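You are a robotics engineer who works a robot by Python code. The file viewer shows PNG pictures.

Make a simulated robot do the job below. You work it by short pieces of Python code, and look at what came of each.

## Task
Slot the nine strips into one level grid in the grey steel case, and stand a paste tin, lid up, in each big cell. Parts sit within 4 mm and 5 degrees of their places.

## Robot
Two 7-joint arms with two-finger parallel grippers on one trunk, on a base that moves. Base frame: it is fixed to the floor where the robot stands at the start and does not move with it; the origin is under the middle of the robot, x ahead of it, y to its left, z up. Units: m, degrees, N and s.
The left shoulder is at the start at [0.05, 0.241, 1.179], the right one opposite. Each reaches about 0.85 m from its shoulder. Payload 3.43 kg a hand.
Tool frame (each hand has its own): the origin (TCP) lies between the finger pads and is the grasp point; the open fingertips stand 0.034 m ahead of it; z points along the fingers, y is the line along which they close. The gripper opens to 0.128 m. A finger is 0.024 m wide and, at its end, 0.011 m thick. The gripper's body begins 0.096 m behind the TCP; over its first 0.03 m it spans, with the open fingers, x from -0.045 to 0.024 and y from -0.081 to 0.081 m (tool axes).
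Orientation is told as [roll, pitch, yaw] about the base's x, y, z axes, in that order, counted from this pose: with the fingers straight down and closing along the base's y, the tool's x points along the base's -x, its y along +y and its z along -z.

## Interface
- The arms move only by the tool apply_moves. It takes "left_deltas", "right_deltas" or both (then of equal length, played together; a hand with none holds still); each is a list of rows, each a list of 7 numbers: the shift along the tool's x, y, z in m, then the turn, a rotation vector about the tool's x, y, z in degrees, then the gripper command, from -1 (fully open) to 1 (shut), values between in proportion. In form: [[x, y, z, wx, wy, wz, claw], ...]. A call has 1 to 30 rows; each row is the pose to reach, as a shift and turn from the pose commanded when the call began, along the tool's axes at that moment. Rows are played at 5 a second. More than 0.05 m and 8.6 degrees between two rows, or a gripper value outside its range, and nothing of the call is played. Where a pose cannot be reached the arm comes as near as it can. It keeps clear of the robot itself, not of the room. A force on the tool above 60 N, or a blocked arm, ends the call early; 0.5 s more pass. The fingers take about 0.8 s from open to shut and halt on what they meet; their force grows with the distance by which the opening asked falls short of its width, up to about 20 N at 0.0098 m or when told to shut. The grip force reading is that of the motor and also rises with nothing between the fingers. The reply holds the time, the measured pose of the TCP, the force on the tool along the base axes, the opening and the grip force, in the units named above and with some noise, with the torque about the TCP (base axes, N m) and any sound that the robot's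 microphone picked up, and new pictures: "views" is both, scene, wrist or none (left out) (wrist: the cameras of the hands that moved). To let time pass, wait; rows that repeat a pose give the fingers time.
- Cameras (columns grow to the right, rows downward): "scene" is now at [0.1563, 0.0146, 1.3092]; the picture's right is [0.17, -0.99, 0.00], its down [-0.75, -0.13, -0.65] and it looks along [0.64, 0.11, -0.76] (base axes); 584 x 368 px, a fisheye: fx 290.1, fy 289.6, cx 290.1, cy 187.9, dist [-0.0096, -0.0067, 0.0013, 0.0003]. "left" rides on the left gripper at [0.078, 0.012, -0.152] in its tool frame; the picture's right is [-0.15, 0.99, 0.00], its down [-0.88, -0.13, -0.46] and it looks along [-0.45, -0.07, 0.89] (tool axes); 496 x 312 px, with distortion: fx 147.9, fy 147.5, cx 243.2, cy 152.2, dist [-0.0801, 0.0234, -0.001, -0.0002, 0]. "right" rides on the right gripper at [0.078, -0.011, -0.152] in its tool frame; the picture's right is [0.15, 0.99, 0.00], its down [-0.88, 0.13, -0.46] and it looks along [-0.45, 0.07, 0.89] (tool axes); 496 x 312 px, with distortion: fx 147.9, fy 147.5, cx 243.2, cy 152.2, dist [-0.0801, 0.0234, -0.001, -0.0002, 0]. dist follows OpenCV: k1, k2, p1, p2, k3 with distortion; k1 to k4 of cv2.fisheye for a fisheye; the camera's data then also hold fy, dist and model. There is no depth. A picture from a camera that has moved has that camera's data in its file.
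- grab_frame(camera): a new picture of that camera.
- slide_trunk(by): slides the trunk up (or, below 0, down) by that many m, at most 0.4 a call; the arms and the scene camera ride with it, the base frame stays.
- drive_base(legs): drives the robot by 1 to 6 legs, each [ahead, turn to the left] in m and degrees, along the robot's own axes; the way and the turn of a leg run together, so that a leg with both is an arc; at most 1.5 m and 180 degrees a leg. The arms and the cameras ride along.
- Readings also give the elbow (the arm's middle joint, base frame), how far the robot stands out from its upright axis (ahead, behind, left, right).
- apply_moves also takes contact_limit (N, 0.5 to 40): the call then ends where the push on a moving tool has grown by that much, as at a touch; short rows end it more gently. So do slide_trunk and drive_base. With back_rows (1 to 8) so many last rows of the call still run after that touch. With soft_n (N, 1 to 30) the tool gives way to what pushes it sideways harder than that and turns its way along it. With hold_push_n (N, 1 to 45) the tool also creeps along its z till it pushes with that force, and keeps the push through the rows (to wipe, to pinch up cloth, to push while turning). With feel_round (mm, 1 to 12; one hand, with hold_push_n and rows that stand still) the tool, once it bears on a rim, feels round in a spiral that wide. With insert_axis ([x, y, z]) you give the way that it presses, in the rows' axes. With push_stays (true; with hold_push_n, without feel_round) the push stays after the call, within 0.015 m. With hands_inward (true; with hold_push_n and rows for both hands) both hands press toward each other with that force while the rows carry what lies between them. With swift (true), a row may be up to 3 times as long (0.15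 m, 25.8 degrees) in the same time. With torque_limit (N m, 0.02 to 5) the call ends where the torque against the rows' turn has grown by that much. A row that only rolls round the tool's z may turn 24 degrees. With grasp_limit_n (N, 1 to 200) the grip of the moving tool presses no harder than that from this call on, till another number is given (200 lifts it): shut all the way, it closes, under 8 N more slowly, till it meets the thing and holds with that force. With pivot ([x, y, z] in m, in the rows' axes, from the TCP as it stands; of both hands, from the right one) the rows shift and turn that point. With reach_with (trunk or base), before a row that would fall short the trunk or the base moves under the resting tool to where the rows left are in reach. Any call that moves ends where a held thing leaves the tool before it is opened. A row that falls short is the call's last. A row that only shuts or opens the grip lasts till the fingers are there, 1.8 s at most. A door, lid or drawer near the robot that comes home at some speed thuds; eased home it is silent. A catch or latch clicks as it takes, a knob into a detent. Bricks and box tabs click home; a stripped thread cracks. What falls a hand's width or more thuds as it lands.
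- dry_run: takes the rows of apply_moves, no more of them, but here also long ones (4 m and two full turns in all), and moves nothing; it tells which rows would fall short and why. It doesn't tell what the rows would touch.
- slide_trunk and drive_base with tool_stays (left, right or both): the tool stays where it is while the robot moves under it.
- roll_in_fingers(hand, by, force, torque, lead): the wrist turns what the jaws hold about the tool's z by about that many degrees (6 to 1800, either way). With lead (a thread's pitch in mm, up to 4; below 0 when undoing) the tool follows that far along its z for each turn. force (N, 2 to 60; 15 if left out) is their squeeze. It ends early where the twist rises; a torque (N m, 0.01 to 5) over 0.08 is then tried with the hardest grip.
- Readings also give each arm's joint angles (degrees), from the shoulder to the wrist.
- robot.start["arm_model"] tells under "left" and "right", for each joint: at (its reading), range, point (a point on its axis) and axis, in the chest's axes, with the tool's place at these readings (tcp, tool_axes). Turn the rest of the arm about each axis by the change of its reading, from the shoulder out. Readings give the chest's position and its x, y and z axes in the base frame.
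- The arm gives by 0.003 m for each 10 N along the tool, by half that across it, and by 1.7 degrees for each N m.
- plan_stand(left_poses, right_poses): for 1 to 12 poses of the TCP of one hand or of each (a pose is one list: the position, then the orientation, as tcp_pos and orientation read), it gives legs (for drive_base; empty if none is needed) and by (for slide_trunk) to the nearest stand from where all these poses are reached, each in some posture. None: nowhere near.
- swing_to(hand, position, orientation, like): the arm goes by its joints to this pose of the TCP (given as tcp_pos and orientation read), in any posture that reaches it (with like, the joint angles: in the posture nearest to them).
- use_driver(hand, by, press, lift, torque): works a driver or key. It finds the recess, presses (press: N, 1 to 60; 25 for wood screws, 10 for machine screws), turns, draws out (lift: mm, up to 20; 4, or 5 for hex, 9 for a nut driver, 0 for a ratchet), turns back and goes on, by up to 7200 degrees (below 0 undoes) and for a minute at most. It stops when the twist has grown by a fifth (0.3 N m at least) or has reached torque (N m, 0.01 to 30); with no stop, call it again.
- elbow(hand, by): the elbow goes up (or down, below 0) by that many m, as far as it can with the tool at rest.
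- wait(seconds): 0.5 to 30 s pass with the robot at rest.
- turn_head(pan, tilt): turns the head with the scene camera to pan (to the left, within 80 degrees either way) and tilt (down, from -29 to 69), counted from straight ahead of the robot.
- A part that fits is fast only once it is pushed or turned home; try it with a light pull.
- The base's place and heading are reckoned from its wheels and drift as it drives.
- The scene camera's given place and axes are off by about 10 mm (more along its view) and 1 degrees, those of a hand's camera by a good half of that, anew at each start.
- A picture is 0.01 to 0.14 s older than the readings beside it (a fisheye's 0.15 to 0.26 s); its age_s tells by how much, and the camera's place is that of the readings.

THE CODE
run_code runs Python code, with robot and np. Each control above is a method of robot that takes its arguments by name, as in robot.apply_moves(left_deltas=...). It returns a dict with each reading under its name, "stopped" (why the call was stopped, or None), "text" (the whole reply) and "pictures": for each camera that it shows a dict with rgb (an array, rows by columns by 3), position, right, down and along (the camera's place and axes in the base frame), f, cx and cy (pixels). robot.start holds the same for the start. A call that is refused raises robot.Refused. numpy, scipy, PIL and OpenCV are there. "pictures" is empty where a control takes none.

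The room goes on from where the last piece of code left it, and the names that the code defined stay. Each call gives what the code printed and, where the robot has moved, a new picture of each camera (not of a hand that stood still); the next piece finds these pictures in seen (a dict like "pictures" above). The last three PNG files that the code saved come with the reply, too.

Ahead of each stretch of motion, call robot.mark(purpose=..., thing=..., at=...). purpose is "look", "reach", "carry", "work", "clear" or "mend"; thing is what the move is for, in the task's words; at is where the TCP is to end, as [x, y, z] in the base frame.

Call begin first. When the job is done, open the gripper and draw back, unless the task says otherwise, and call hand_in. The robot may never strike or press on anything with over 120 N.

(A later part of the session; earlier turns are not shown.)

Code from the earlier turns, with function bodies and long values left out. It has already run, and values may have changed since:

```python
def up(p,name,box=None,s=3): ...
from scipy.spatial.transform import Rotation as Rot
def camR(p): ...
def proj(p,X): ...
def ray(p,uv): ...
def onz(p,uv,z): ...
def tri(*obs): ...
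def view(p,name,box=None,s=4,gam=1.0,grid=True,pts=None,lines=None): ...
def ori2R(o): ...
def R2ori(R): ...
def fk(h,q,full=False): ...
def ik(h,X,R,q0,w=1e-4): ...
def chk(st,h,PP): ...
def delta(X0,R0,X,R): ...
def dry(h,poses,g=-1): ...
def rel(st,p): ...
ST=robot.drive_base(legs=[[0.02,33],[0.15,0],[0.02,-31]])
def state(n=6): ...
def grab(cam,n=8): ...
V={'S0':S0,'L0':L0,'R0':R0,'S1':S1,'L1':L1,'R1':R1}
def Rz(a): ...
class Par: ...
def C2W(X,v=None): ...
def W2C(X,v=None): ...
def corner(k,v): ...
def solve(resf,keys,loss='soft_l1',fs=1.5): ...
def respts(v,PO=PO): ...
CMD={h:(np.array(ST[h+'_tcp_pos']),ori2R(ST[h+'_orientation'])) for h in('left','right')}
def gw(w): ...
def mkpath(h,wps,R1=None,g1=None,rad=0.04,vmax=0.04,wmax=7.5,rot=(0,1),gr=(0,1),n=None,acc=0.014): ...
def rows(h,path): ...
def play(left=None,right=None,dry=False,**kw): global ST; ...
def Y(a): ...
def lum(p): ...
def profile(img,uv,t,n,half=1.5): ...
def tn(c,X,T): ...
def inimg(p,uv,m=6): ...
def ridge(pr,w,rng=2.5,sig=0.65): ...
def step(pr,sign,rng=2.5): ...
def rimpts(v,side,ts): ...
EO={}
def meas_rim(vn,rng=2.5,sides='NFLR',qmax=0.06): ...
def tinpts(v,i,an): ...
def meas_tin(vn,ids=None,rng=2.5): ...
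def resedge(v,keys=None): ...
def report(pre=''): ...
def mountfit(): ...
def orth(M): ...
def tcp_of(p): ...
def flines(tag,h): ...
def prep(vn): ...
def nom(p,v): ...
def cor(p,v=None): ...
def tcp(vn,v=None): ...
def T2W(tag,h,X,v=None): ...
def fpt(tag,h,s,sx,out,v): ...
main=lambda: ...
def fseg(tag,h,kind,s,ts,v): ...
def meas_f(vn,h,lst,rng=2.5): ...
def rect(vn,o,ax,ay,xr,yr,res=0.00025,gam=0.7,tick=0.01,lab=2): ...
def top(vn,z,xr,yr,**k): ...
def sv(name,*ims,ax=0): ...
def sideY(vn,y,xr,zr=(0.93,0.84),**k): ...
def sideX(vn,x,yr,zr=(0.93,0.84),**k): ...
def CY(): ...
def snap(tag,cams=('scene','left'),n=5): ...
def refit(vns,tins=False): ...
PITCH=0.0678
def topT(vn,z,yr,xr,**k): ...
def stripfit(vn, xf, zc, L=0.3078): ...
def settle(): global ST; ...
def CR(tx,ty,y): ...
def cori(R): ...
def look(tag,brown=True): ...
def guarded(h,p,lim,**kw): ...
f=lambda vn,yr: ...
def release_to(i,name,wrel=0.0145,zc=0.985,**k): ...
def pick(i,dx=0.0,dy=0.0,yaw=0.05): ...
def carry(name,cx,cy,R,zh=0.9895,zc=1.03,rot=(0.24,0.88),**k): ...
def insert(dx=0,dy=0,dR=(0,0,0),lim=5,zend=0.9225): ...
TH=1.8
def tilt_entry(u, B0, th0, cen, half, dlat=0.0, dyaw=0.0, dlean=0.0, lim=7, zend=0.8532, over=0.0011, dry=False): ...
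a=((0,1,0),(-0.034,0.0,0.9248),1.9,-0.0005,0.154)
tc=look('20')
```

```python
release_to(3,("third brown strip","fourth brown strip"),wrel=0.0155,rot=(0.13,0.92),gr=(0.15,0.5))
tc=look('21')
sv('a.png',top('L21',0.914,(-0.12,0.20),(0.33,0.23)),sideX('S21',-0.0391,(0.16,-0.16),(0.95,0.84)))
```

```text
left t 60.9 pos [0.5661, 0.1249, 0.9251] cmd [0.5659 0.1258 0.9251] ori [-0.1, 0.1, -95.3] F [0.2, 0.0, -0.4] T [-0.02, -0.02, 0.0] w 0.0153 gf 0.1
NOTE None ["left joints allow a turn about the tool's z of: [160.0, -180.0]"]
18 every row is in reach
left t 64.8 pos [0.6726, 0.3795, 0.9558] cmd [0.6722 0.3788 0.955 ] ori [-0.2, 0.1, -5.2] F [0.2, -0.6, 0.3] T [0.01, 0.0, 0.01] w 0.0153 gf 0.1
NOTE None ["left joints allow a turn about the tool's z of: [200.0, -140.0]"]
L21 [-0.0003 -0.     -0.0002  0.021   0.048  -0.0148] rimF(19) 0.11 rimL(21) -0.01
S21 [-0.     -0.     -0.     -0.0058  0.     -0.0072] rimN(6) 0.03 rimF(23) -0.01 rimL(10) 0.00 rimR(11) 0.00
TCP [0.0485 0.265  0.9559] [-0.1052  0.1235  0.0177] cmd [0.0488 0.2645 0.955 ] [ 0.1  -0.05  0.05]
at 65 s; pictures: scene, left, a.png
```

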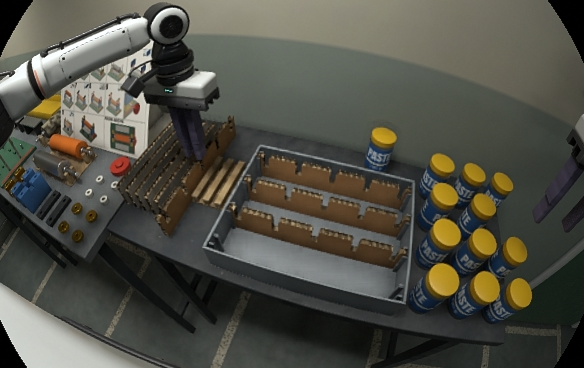

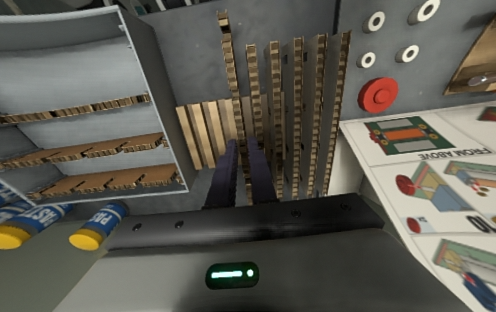

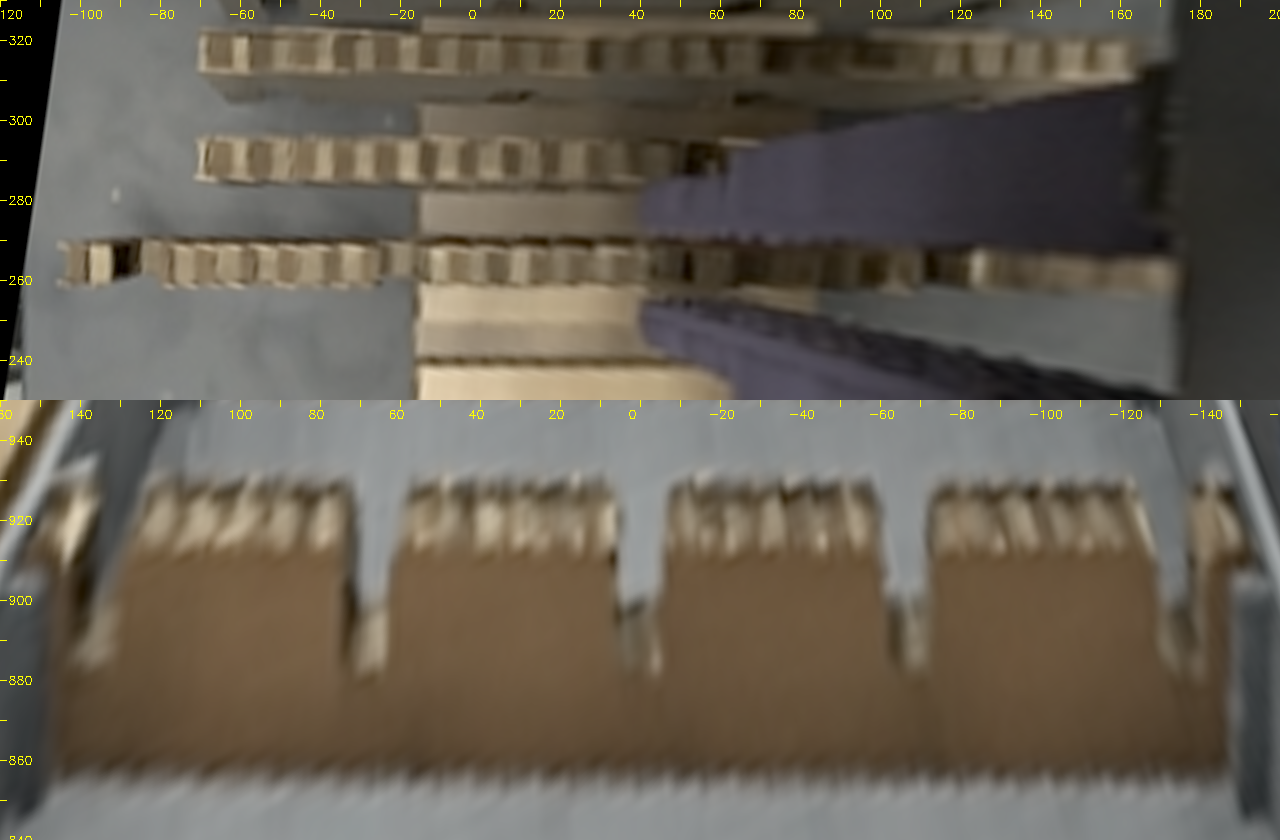

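```python
if pick(3,dx=0.0,dy=-0.0003) and carry("fourth brown strip",-1.5*PITCH+0.0001,0.0018,CR(TH+0.1,0.0,-90.0),zh=0.9925):
    tc=look('22');stripfit('S22',tc[0]-0.0052,0.924)
    sv('a.png',sideX('S22',tc[0]-0.0052,(0.17,-0.17),(0.99,0.89)),topT('L22',tc[2]-0.009,(0.17,-0.17),(-0.06,-0.14)))
```

```text
left t 66.6 pos [0.6733, 0.3779, 0.9251] cmd [0.6722 0.3785 0.926 ] ori [-0.1, 0.1, -5.3] F [-0.4, 0.3, -0.3] T [0.02, -0.01, 0.02] w 0.0153 gf 0.1
NOTE None ["left joints allow a turn about the tool's z of: [200.0, -130.0]"]
left t 67.3 pos [0.6714, 0.3771, 0.9253] cmd [0.6722 0.3785 0.926 ] ori [-0.1, 0.1, -5.3] F [-0.4, 1.2, 0.4] T [0.03, 0.01, 0.01] w 0.0095 gf 20.5
NOTE None ["left joints allow a turn about the tool's z of: [200.0, -130.0]"]
grip at [0.0482 0.2627 0.9253] [-0.1     0.1     0.0005]
24 every row is in reach
left t 72.5 pos [0.4976, 0.1305, 0.9928] cmd [0.4982 0.1311 0.9925] ori [-0.2, 1.7, -95.3] F [0.8, -0.3, 0.2] T [0.04, -0.01, -0.03] w 0.0095 gf 19.9
NOTE None ["left joints allow a turn about the tool's z of: [170.0, -210.0]"]
L22 [ 0.     -0.     -0.     -0.0018 -0.0018 -0.011 ] rimN(15) -0.01
S22 [ 0.     -0.0001 -0.     -0.014  -0.0019 -0.008 ] rimN(23) -0.00 rimF(10) 0.04 rimL(7) 0.01 rimR(15) 0.02
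TCP [-0.102   0.0009  0.9934] [  1.6776   0.1602 -90.0209] cmd [-0.1016  0.0018  0.9925] [  1.9   0.  -90. ]
S22 bottom z 0.9227 tilt 1.34 ends 156.0 -152.6 centre 1.7 len 308.7
at 73 s; pictures: scene, left, a.png
```

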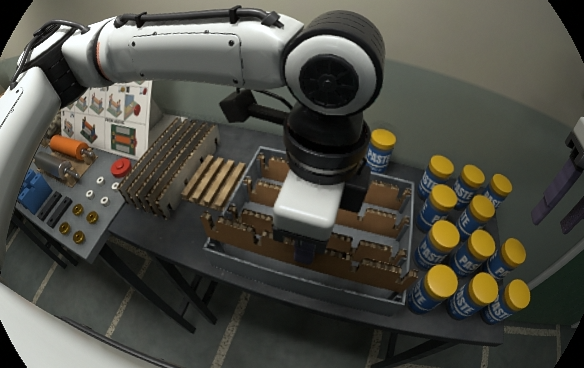

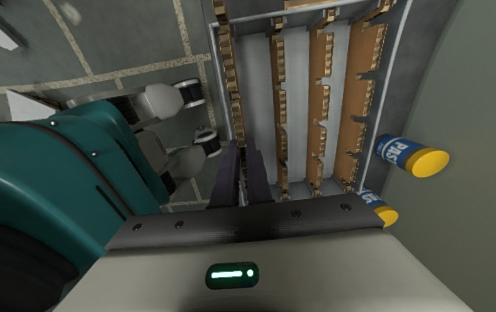

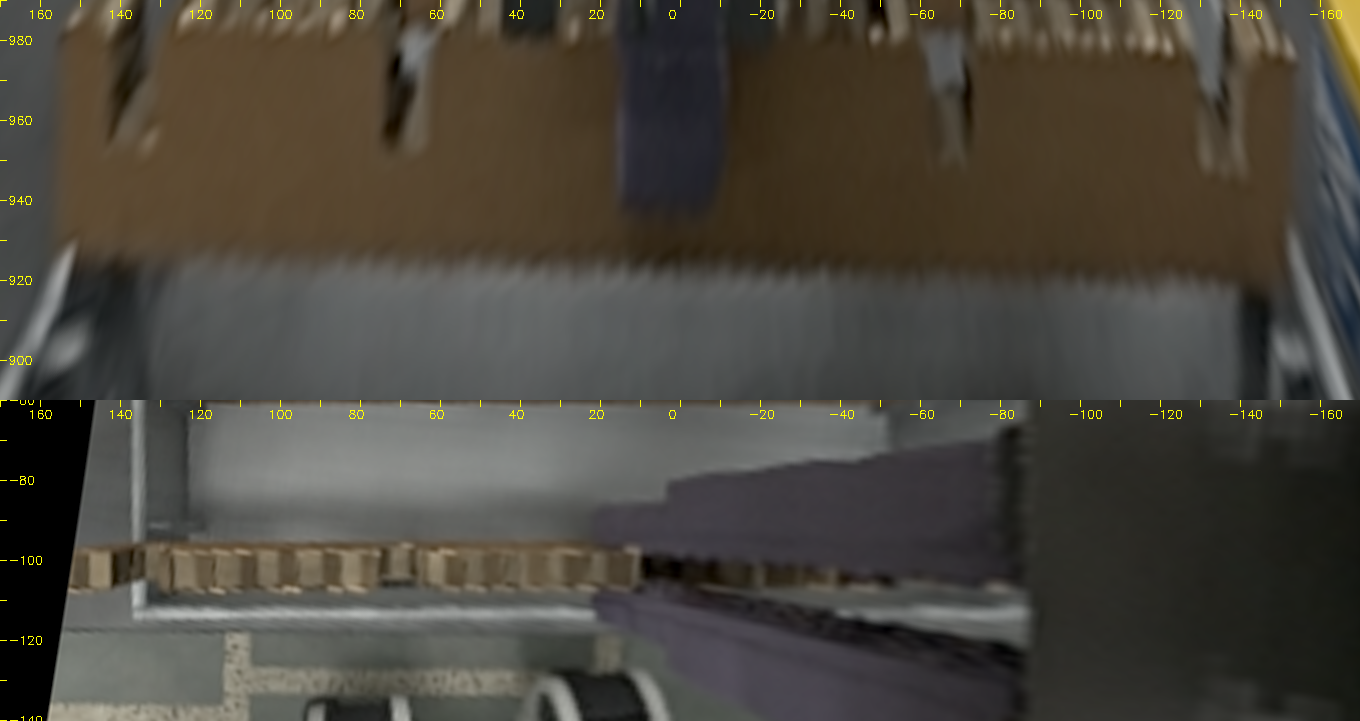

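```python
for k in [k for k in EO if k[0] in('L22','S22')]: EO.pop(k)
tilt_entry((0,1,0),(-0.1022,0.0020,0.924),1.65,-0.0004,0.154,dlat=0.0004,zend=0.854)
tc=look('23')
sv('a.png',sideX('S23',tc[0]-0.0052,(0.17,-0.17),(0.99,0.84)),topT('L23',tc[2]-0.011,(0.17,-0.17),(-0.06,-0.14)))
```

```text
left t 76.0 pos [0.499, 0.1298, 0.9453] cmd [0.4985 0.1306 0.9225] ori [0.2, 0.7, -95.2] F [-0.5, 1.9, -0.8] T [0.23, 0.0, -0.03] w 0.0095 gf 20.1
NOTE stopped in row 15 (left hand): the force on the tool changed by as much as was asked; the commanded pose now lies on the row's line, as far along as the tool got ["left joints allow a turn about the tool's z of: [170.0, -170.0]", "stopped in row 15 (left hand): the force on the tool changed by as much as was asked; the commanded pose now lies on the row's line, as far along as the tool got"]
L23 [-0.0001  0.      0.     -0.001   0.0097 -0.0104] rimN(12) -0.01
S23 [ 0.0002 -0.0001 -0.0001 -0.018   0.0069 -0.0053] rimN(24) -0.01 rimF(10) 0.11 rimL(10) 0.01 rimR(17) 0.00
TCP [-0.1009  0.0008  0.9456] [  0.8216  -0.1984 -89.9868] cmd [-0.1012  0.0014  0.9453] [  0.25   0.   -90.  ]
at 76 s; pictures: scene, left, a.png
```

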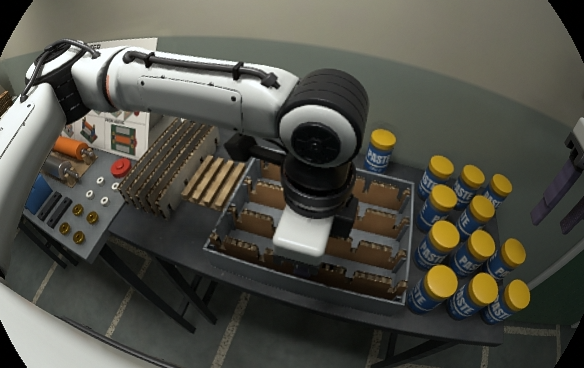

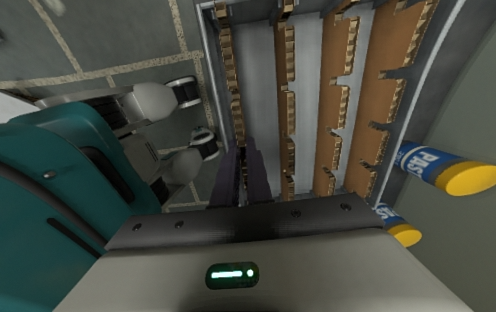

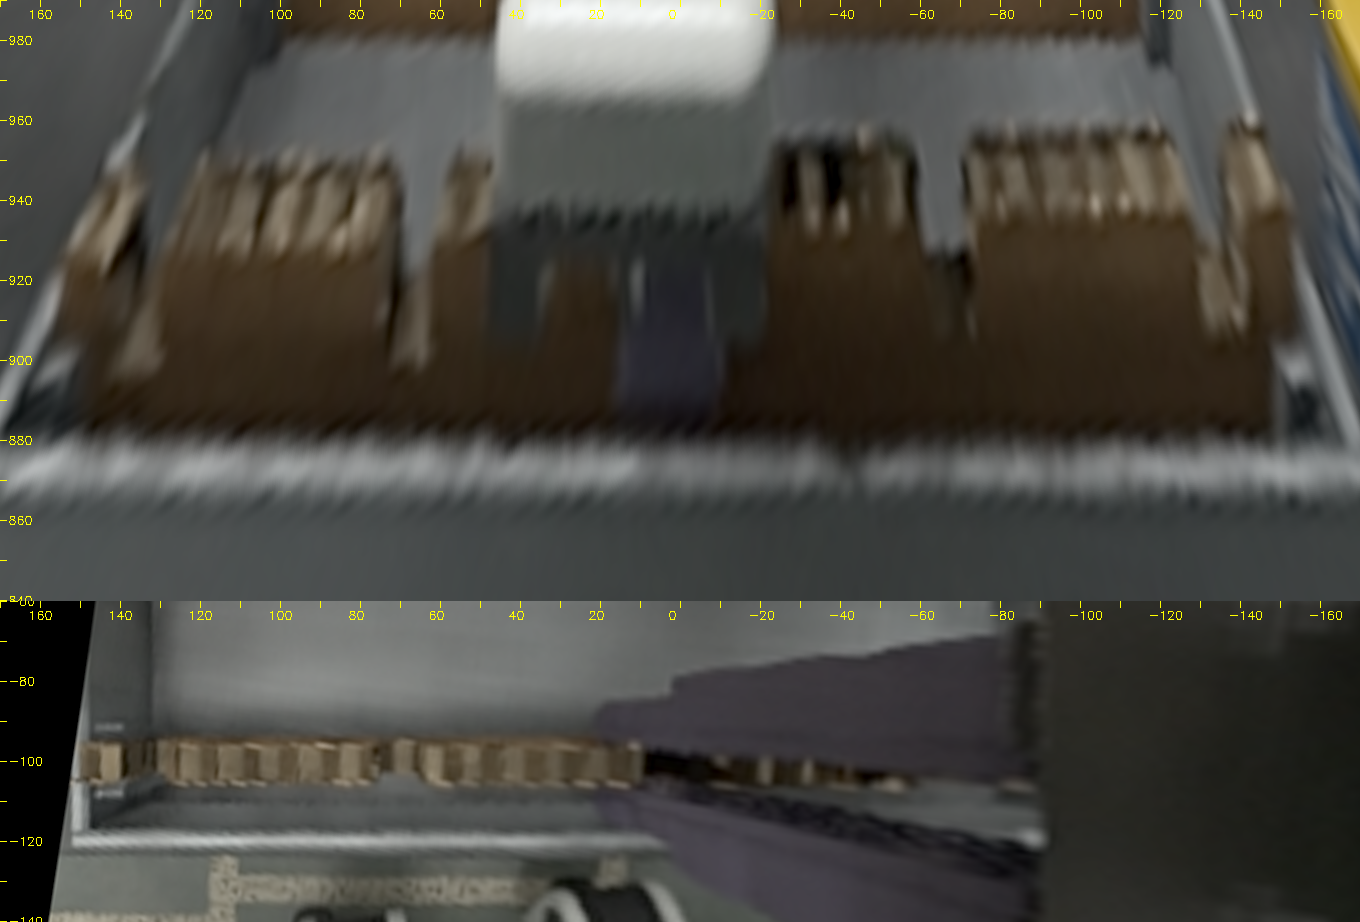

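```python
for k in [k for k in EO if k[0] in('L23','S23')]: EO.pop(k)
robot.mark(purpose="mend",thing="fourth brown strip",at=[0.4982,0.1293,0.923])
seq=[(0.0014,0.9450,0.9),(0.0009,0.9435,1.7),(0.0004,0.9415,2.4),(0.0001,0.939,3.0),(0.0001,0.935,3.0),(0.0001,0.931,3.0),(0.0001,0.927,3.0),(0.0001,0.924,3.0),(0.0001,0.9218,3.0)]
p=[(C2W([-0.1016,y,z]),CR(t,0,-90.0),1.) for y,z,t in seq]
guarded('left',p,7)
tc=look('24')
sv('a.png',sideX('S24',-0.1069,(0.17,-0.17),(0.99,0.84)),topT('L24',0.913,(0.17,-0.17),(-0.06,-0.14)))
```

```text
left t 78.6 pos [0.4984, 0.1283, 0.9255] cmd [0.498  0.1294 0.9218] ori [0.0, 3.2, -95.2] F [-0.6, -0.3, 1.9] T [0.04, -0.01, -0.03] w 0.0095 gf 20.0
NOTE stopped in row 9 (left hand): the force on the tool changed by as much as was asked; the commanded pose now lies on the row's line, as far along as the tool got ["left joints allow a turn about the tool's z of: [170.0, -170.0]", "stopped in row 9 (left hand): the force on the tool changed by as much as was asked; the commanded pose now lies on the row's line, as far along as the tool got"]
L24 [ 0.0001 -0.     -0.     -0.0002 -0.0102  0.0036] rimN(5) -0.10
S24 [ 0.     -0.      0.     -0.0086 -0.0028  0.0005] rimN(24) 0.00 rimF(6) 0.11 rimL(3) 0.11 rimR(19) 0.00
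TCP [-0.1007 -0.0019  0.9258] [  3.2867   0.035  -89.8742] cmd [-0.1016  0.0001  0.9255] [  3.   0. -90.]
at 79 s; pictures: scene, left, a.png
```

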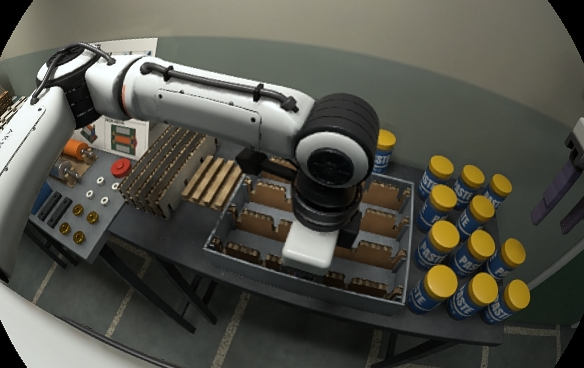

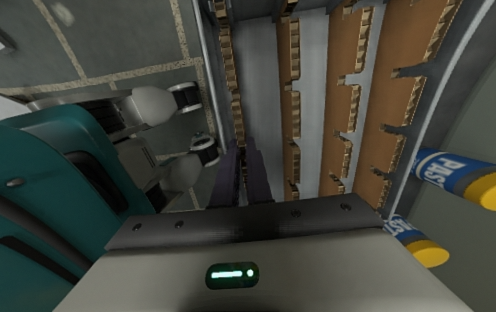

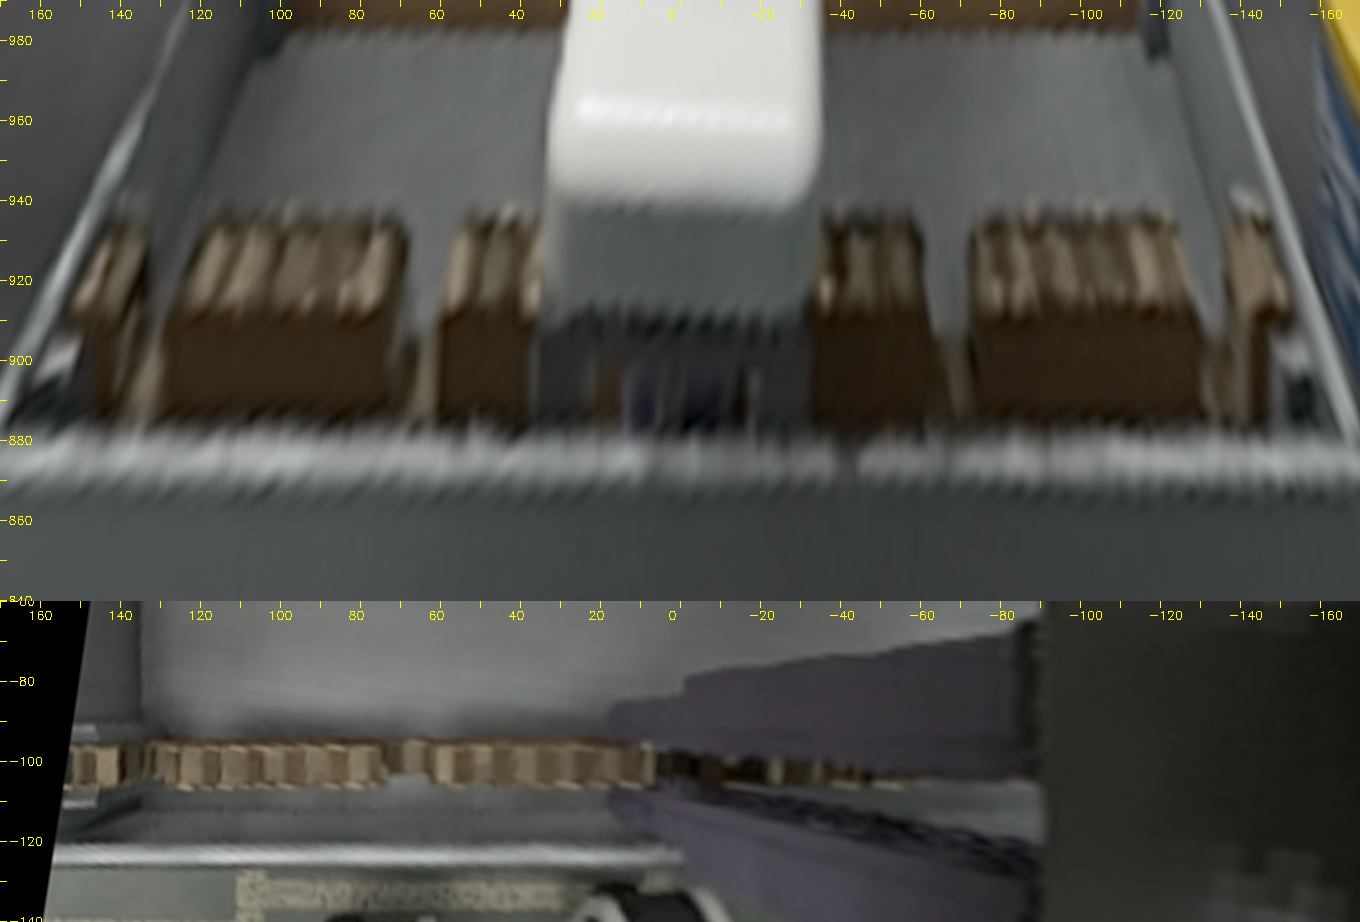

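```python
release_to(4,("fourth brown strip","first grey strip"),wrel=0.0145,rot=(0.13,0.92),gr=(0.15,0.5))
tc=look('25')
sv('a.png',top('L25',0.916,(-0.12,0.20),(0.36,0.26)),topT('S25',0.913,(0.16,-0.16),(0.13,-0.13)))
```

```text
left t 79.4 pos [0.4979, 0.1285, 0.9255] cmd [0.498  0.1294 0.9255] ori [0.1, 2.9, -95.2] F [0.8, -0.3, 0.2] T [0.0, -0.01, -0.01] w 0.0143 gf 0.0
NOTE None ["left joints allow a turn about the tool's z of: [170.0, -170.0]"]
18 every row is in reach
left t 83.4 pos [0.674, 0.4055, 0.9547] cmd [0.6747 0.4055 0.955 ] ori [0.1, 0.0, -5.3] F [0.5, -0.1, -0.1] T [0.01, -0.03, -0.02] w 0.0154 gf 0.1
NOTE None ["left joints allow a turn about the tool's z of: [200.0, -140.0]"]
L25 [ 0.0002  0.0007 -0.0004  0.0778 -0.0241  0.0522] rimF(19) 0.00 rimL(24) -0.09
S25 [ 0.0001 -0.0001 -0.     -0.0113 -0.0198 -0.0201] rimN(24) -0.01 rimF(21) -0.02 rimL(9) 0.08 rimR(19) 0.00
TCP [0.0484 0.2918 0.9554] [ 0.1799 -0.0097  0.0753] cmd [0.0488 0.2913 0.955 ] [ 0.1  -0.05  0.05]
at 83 s; pictures: scene, left, a.png
```

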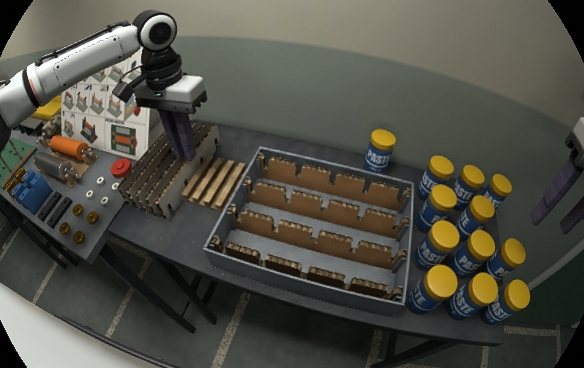

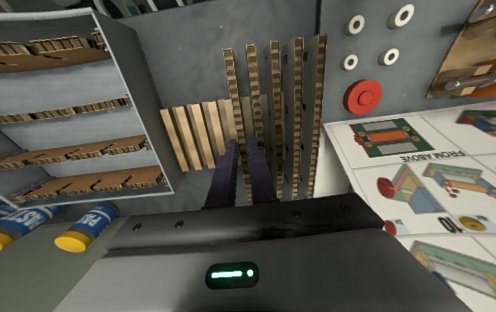

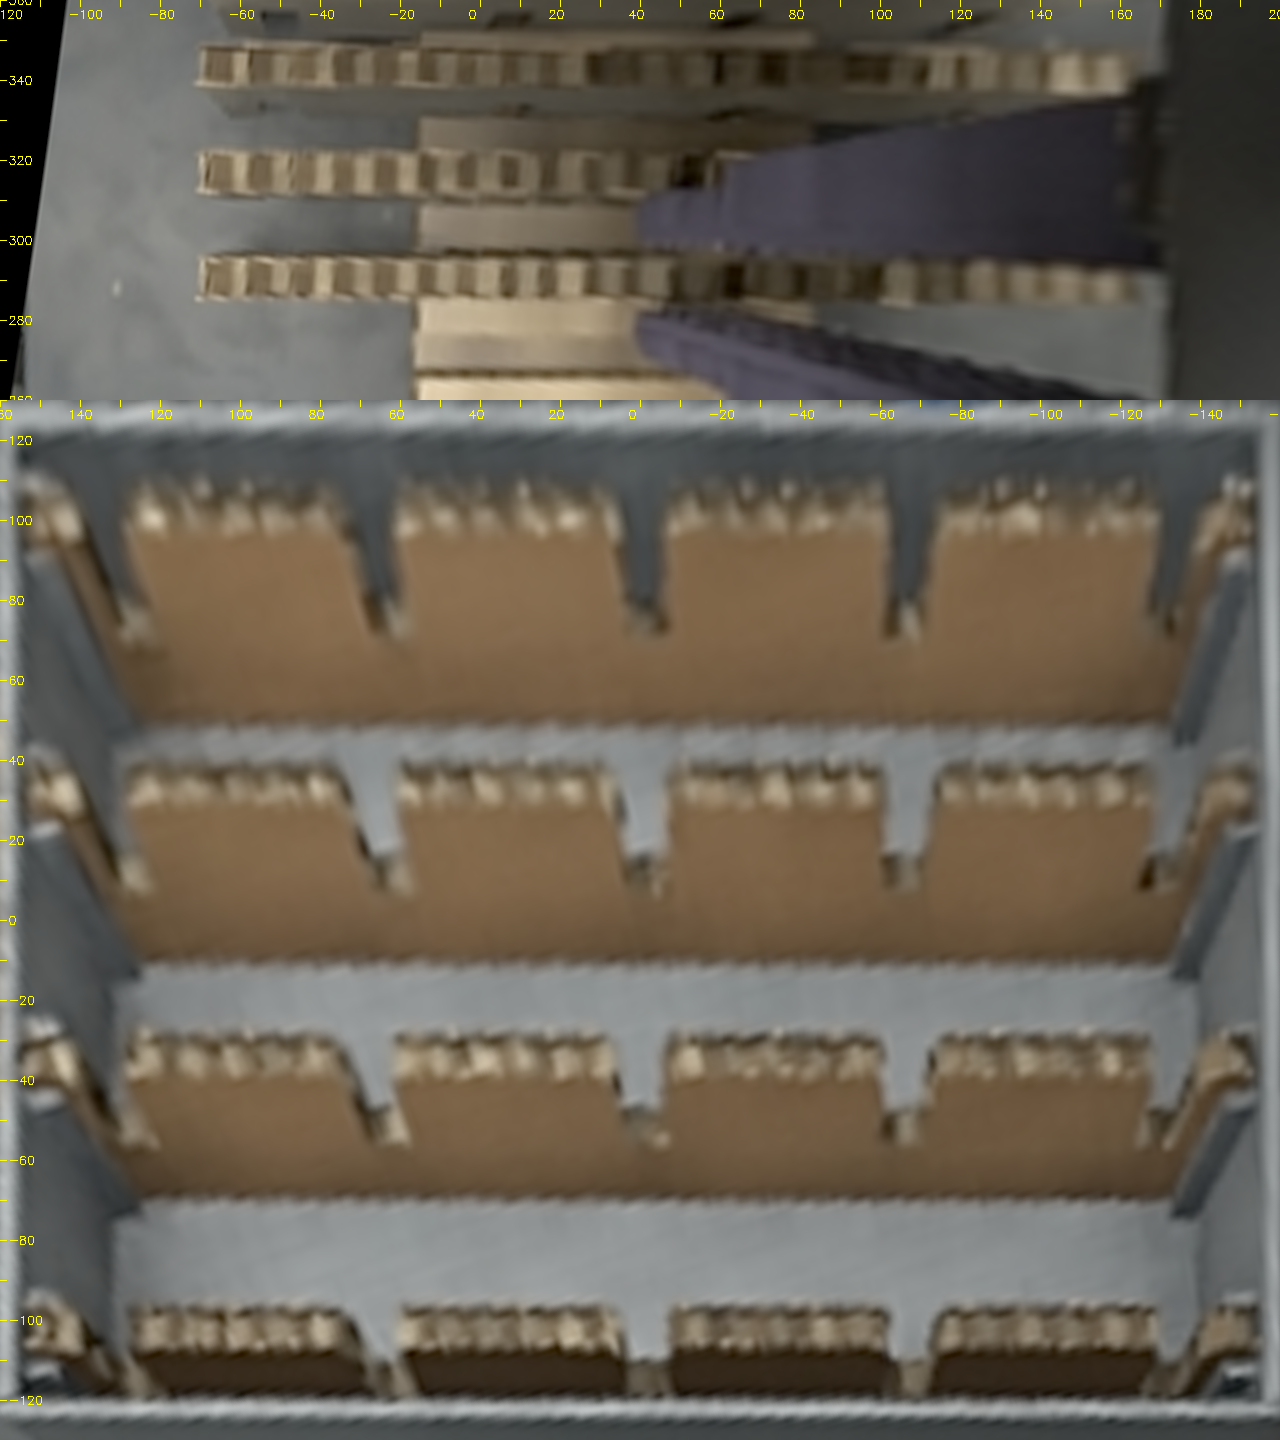

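```python
sv('a.png',sideY('S25',0.2855,(-0.09,0.19),(0.93,0.845),res=.0002),sideY('L14',0.2855,(-0.09,0.19),(0.93,0.845),res=.0002))
sv('b.png',top('L25',0.913,(-0.14,0.14),(0.17,0.05),res=.0002),top('L21',0.913,(-0.14,0.14),(0.17,0.05),res=.0002))
```

```text
at 83 s; pictures: a.png, b.png
```

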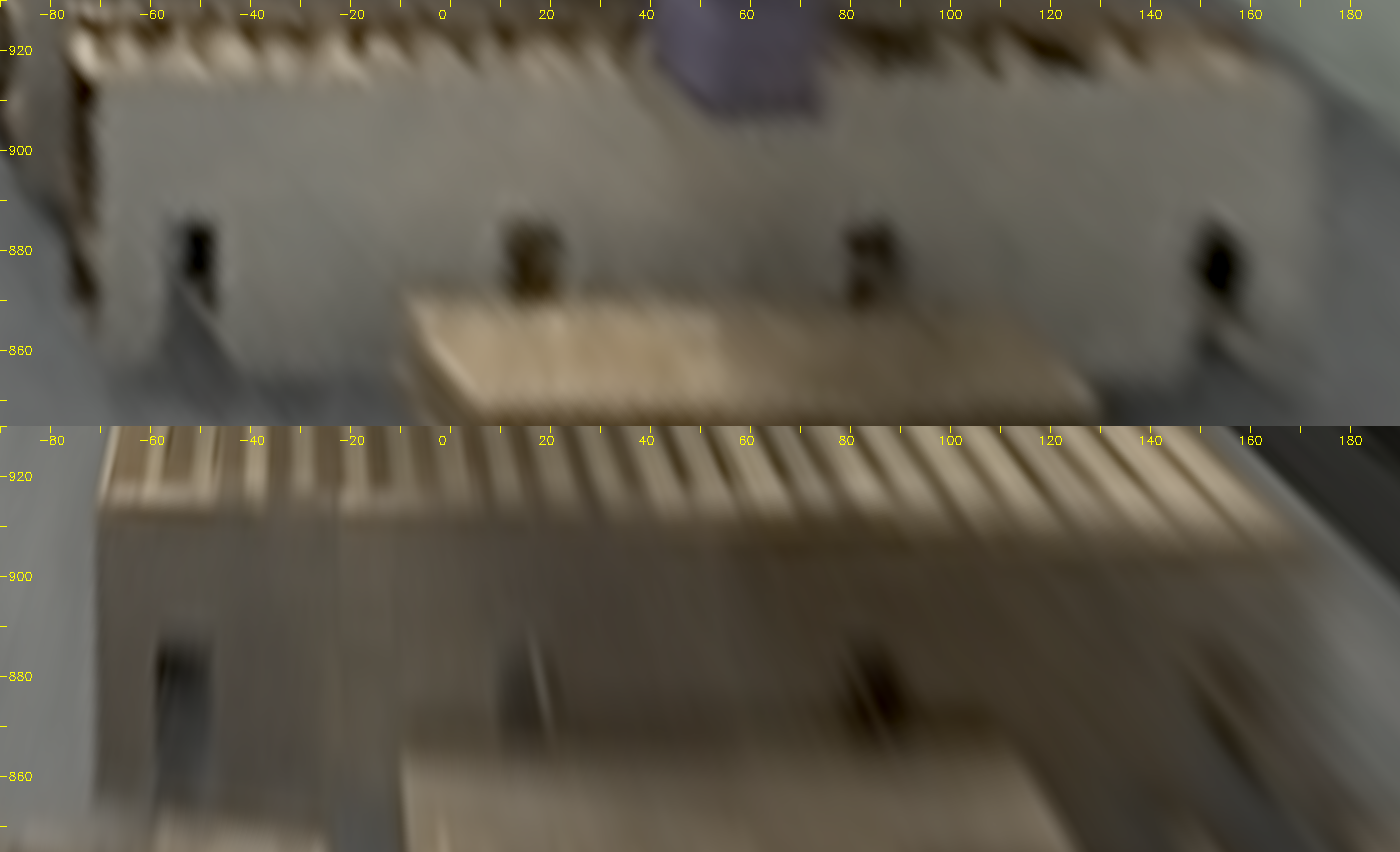

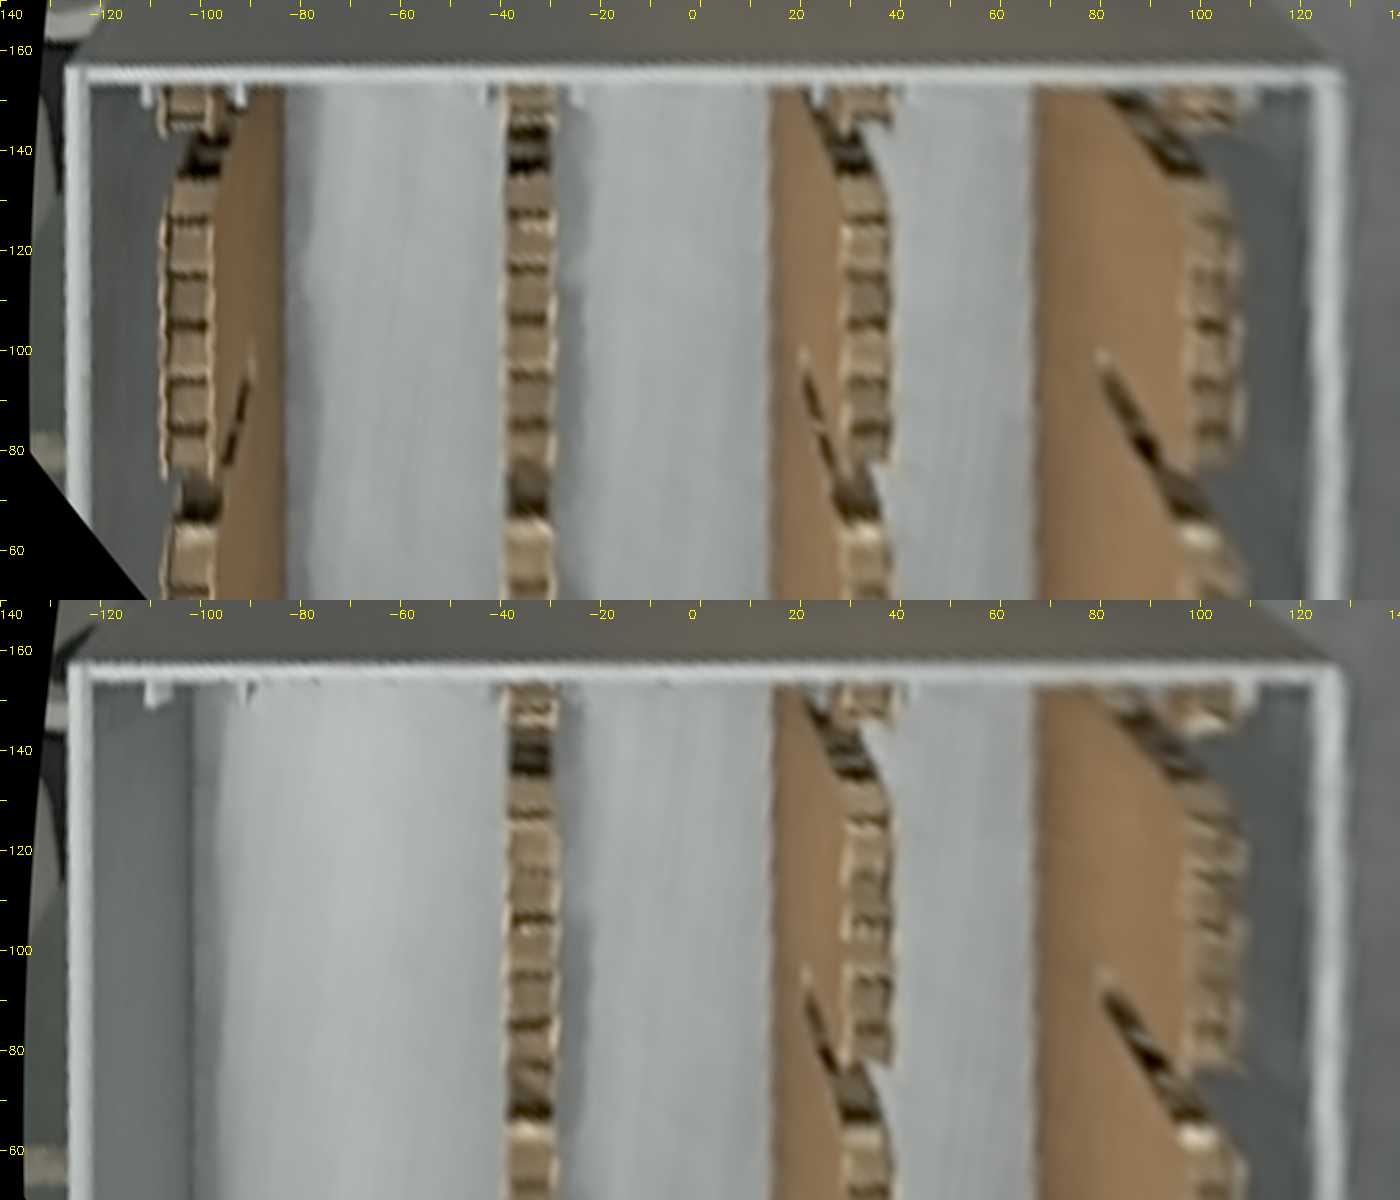

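```python
TG=2.3
def greyview(tag,tc):
    t,R=tcp('L'+tag);Rc=Rz(-CY())@R
    # top edge of the held strip, drawn in the tool frame (x: -tool x)
    a=rect('L'+tag,tc+Rc@[0,0,0.010],-Rc[:,0],Rc[:,1],(-0.135,0.13),(0.02,-0.02),res=.0002)
    b=top('L'+tag,0.913,(-0.135,0.13),(tc[1]+0.08,tc[1]-0.08),res=.0002)
    return a,b
if pick(4,dx=0.0,dy=-0.0004) and carry("first grey strip",-0.0009,0.0003,CR(0.05,-TG,0.0),zh=0.9925,rot=(0.3,0.8)):
    tc=look('26');sv('a.png',*greyview('26',tc))
    view(V['S26'],'b.png',(260,150,380,300),8,0.7)
```

```text
left t 85.1 pos [0.675, 0.4044, 0.9252] cmd [0.6746 0.4051 0.926 ] ori [0.1, 0.0, -5.3] F [-0.2, -0.2, -0.1] T [0.01, 0.04, -0.04] w 0.0154 gf 0.1
NOTE None ["left joints allow a turn about the tool's z of: [200.0, -140.0]"]
left t 85.9 pos [0.675, 0.4044, 0.9252] cmd [0.6746 0.4051 0.926 ] ori [0.1, 0.0, -5.3] F [0.7, -0.1, 0.4] T [0.0, 0.02, 0.02] w 0.0089 gf 20.1
NOTE None ["left joints allow a turn about the tool's z of: [200.0, -140.0]"]
grip at [0.0492 0.2903 0.9252] [0.1    0.     0.0003]
19 every row is in reach
left t 90.0 pos [0.598, 0.1193, 0.9946] cmd [0.5983 0.1203 0.9925] ori [-0.1, -2.1, -5.2] F [0.1, 0.4, -0.2] T [0.01, -0.02, 0.01] w 0.0088 gf 20.0
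NOTE None ["left joints allow a turn about the tool's z of: [240.0, -100.0]"]
L26 [ 0.0008 -0.0001 -0.0009 -0.0055 -0.041  -0.    ] rimN(17) -0.10 rimF(15) 0.07 rimL(6) 0.15 rimR(11) -0.11
S26 [ 0.0001 -0.     -0.     -0.0096 -0.0229 -0.0023] rimN(24) -0.01 rimF(20) -0.01 rimL(12) 0.10 rimR(16) -0.00
TCP [-0.0001 -0.001   0.9931] [-0.0971 -2.0959  0.1211] cmd [-0.0009  0.0003  0.9925] [ 0.05 -2.3  -0.  ]
at 90 s; pictures: scene, left, a.png, b.png
```

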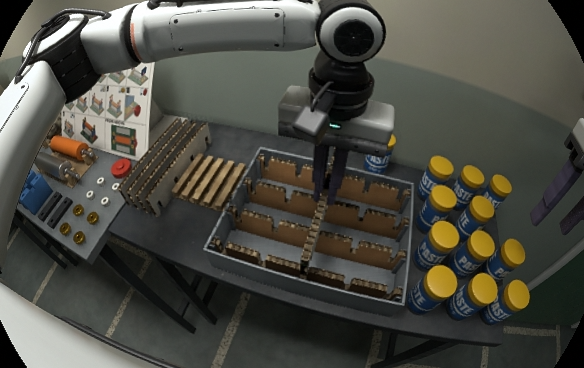

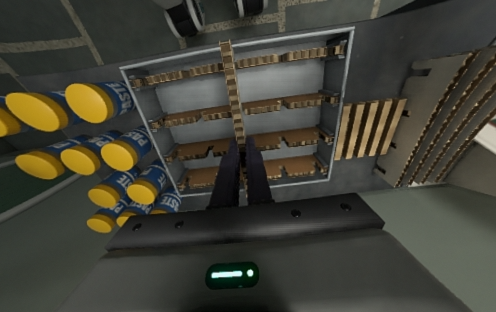

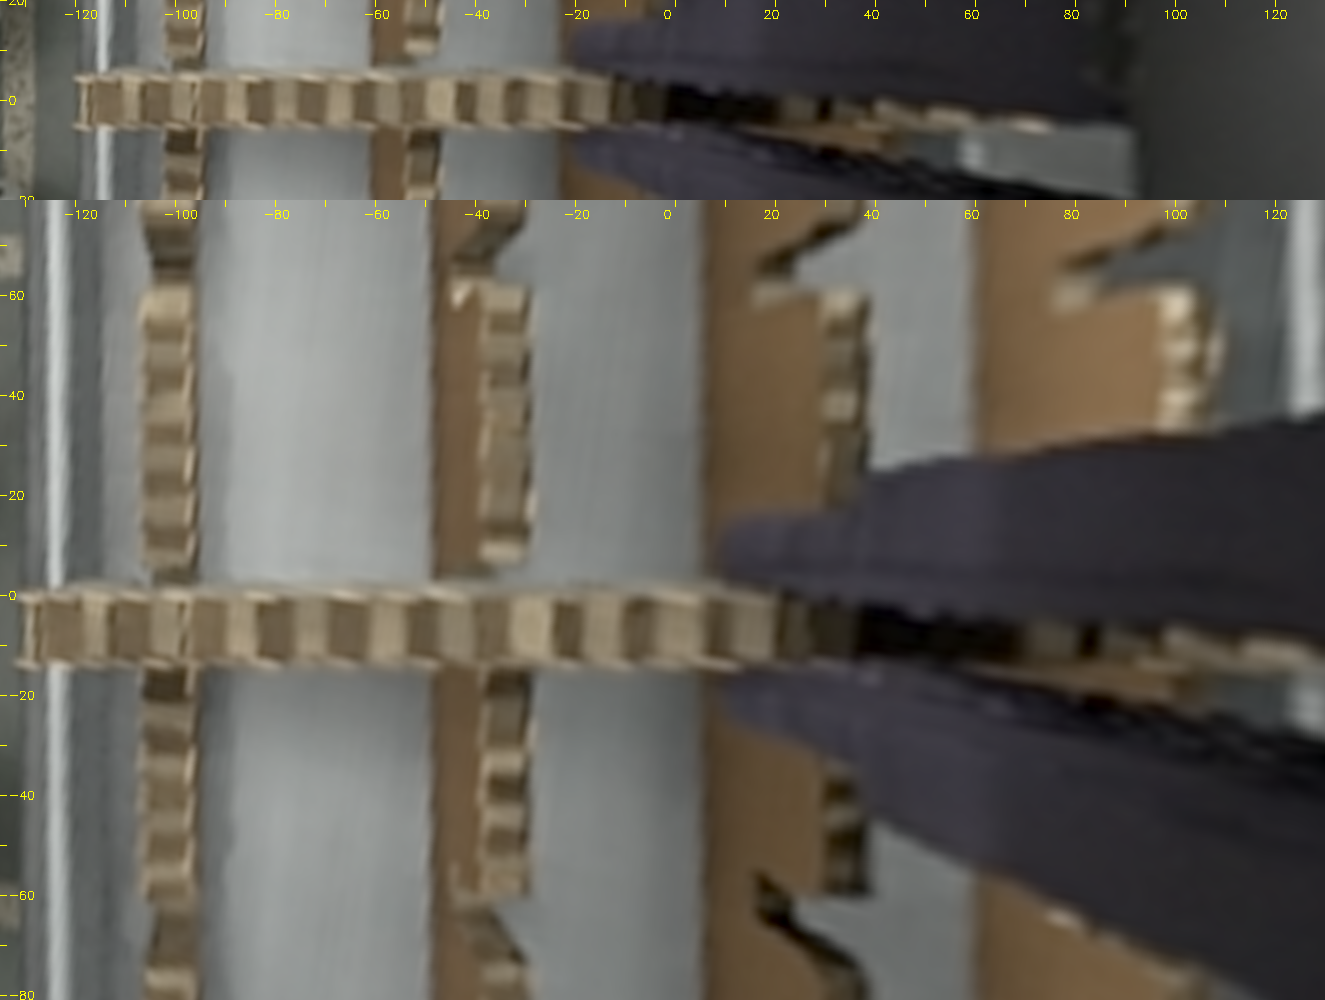

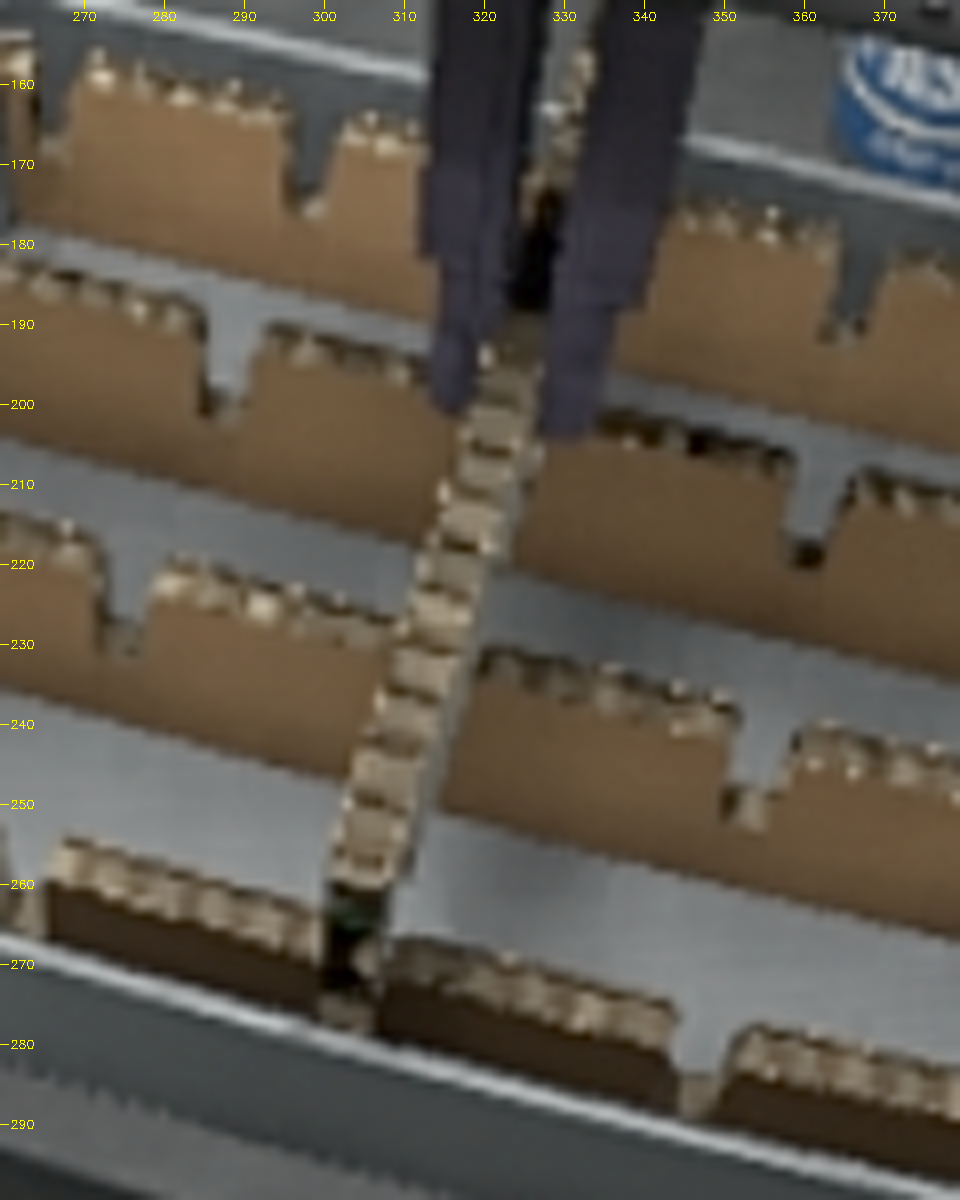

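```python
def greyB(tag,off):
    t,R=tcp('L'+tag);Rc=Rz(-CY())@R;return W2C(t)+Rc@[-off,-0.0002,0.0675],-cori(R)[1],cori(R)
B,th,o=greyB('26',-0.0004);print(B,th)
tilt_entry((1,0,0),B,th,0.0,0.12,dlat=-(-0.0005-B[1]),dyaw=-0.05,zend=0.854,over=0.0009)
tc=look('27');sv('a.png',*greyview('27',tc))
view(V['S27'],'b.png',(260,150,380,300),8,0.7)
```

```text
[ 0.002  -0.0013  0.9257] 2.095918943790749
left t 93.8 pos [0.5997, 0.119, 0.9241] cmd [0.5989 0.121  0.9209] ori [-0.2, -0.1, -5.2] F [0.0, 0.0, 6.0] T [0.1, 0.4, -0.01] w 0.0088 gf 19.6
NOTE None ["left joints allow a turn about the tool's z of: [240.0, -100.0]"]
L27 [0. 0. 0. 0. 0. 0.] 
S27 [ 0.0002 -0.     -0.0002 -0.0128 -0.0157 -0.0091] rimN(24) -0.01 rimF(9) 0.00 rimL(9) 0.11 rimR(16) -0.09
TCP [ 0.0004 -0.0009  0.9246] [-0.2156 -0.0859  0.0774] cmd [-0.0004  0.0011  0.9209] [ 0.0498 -0.2041 -0.0518]
at 94 s; pictures: scene, left, a.png, b.png
```

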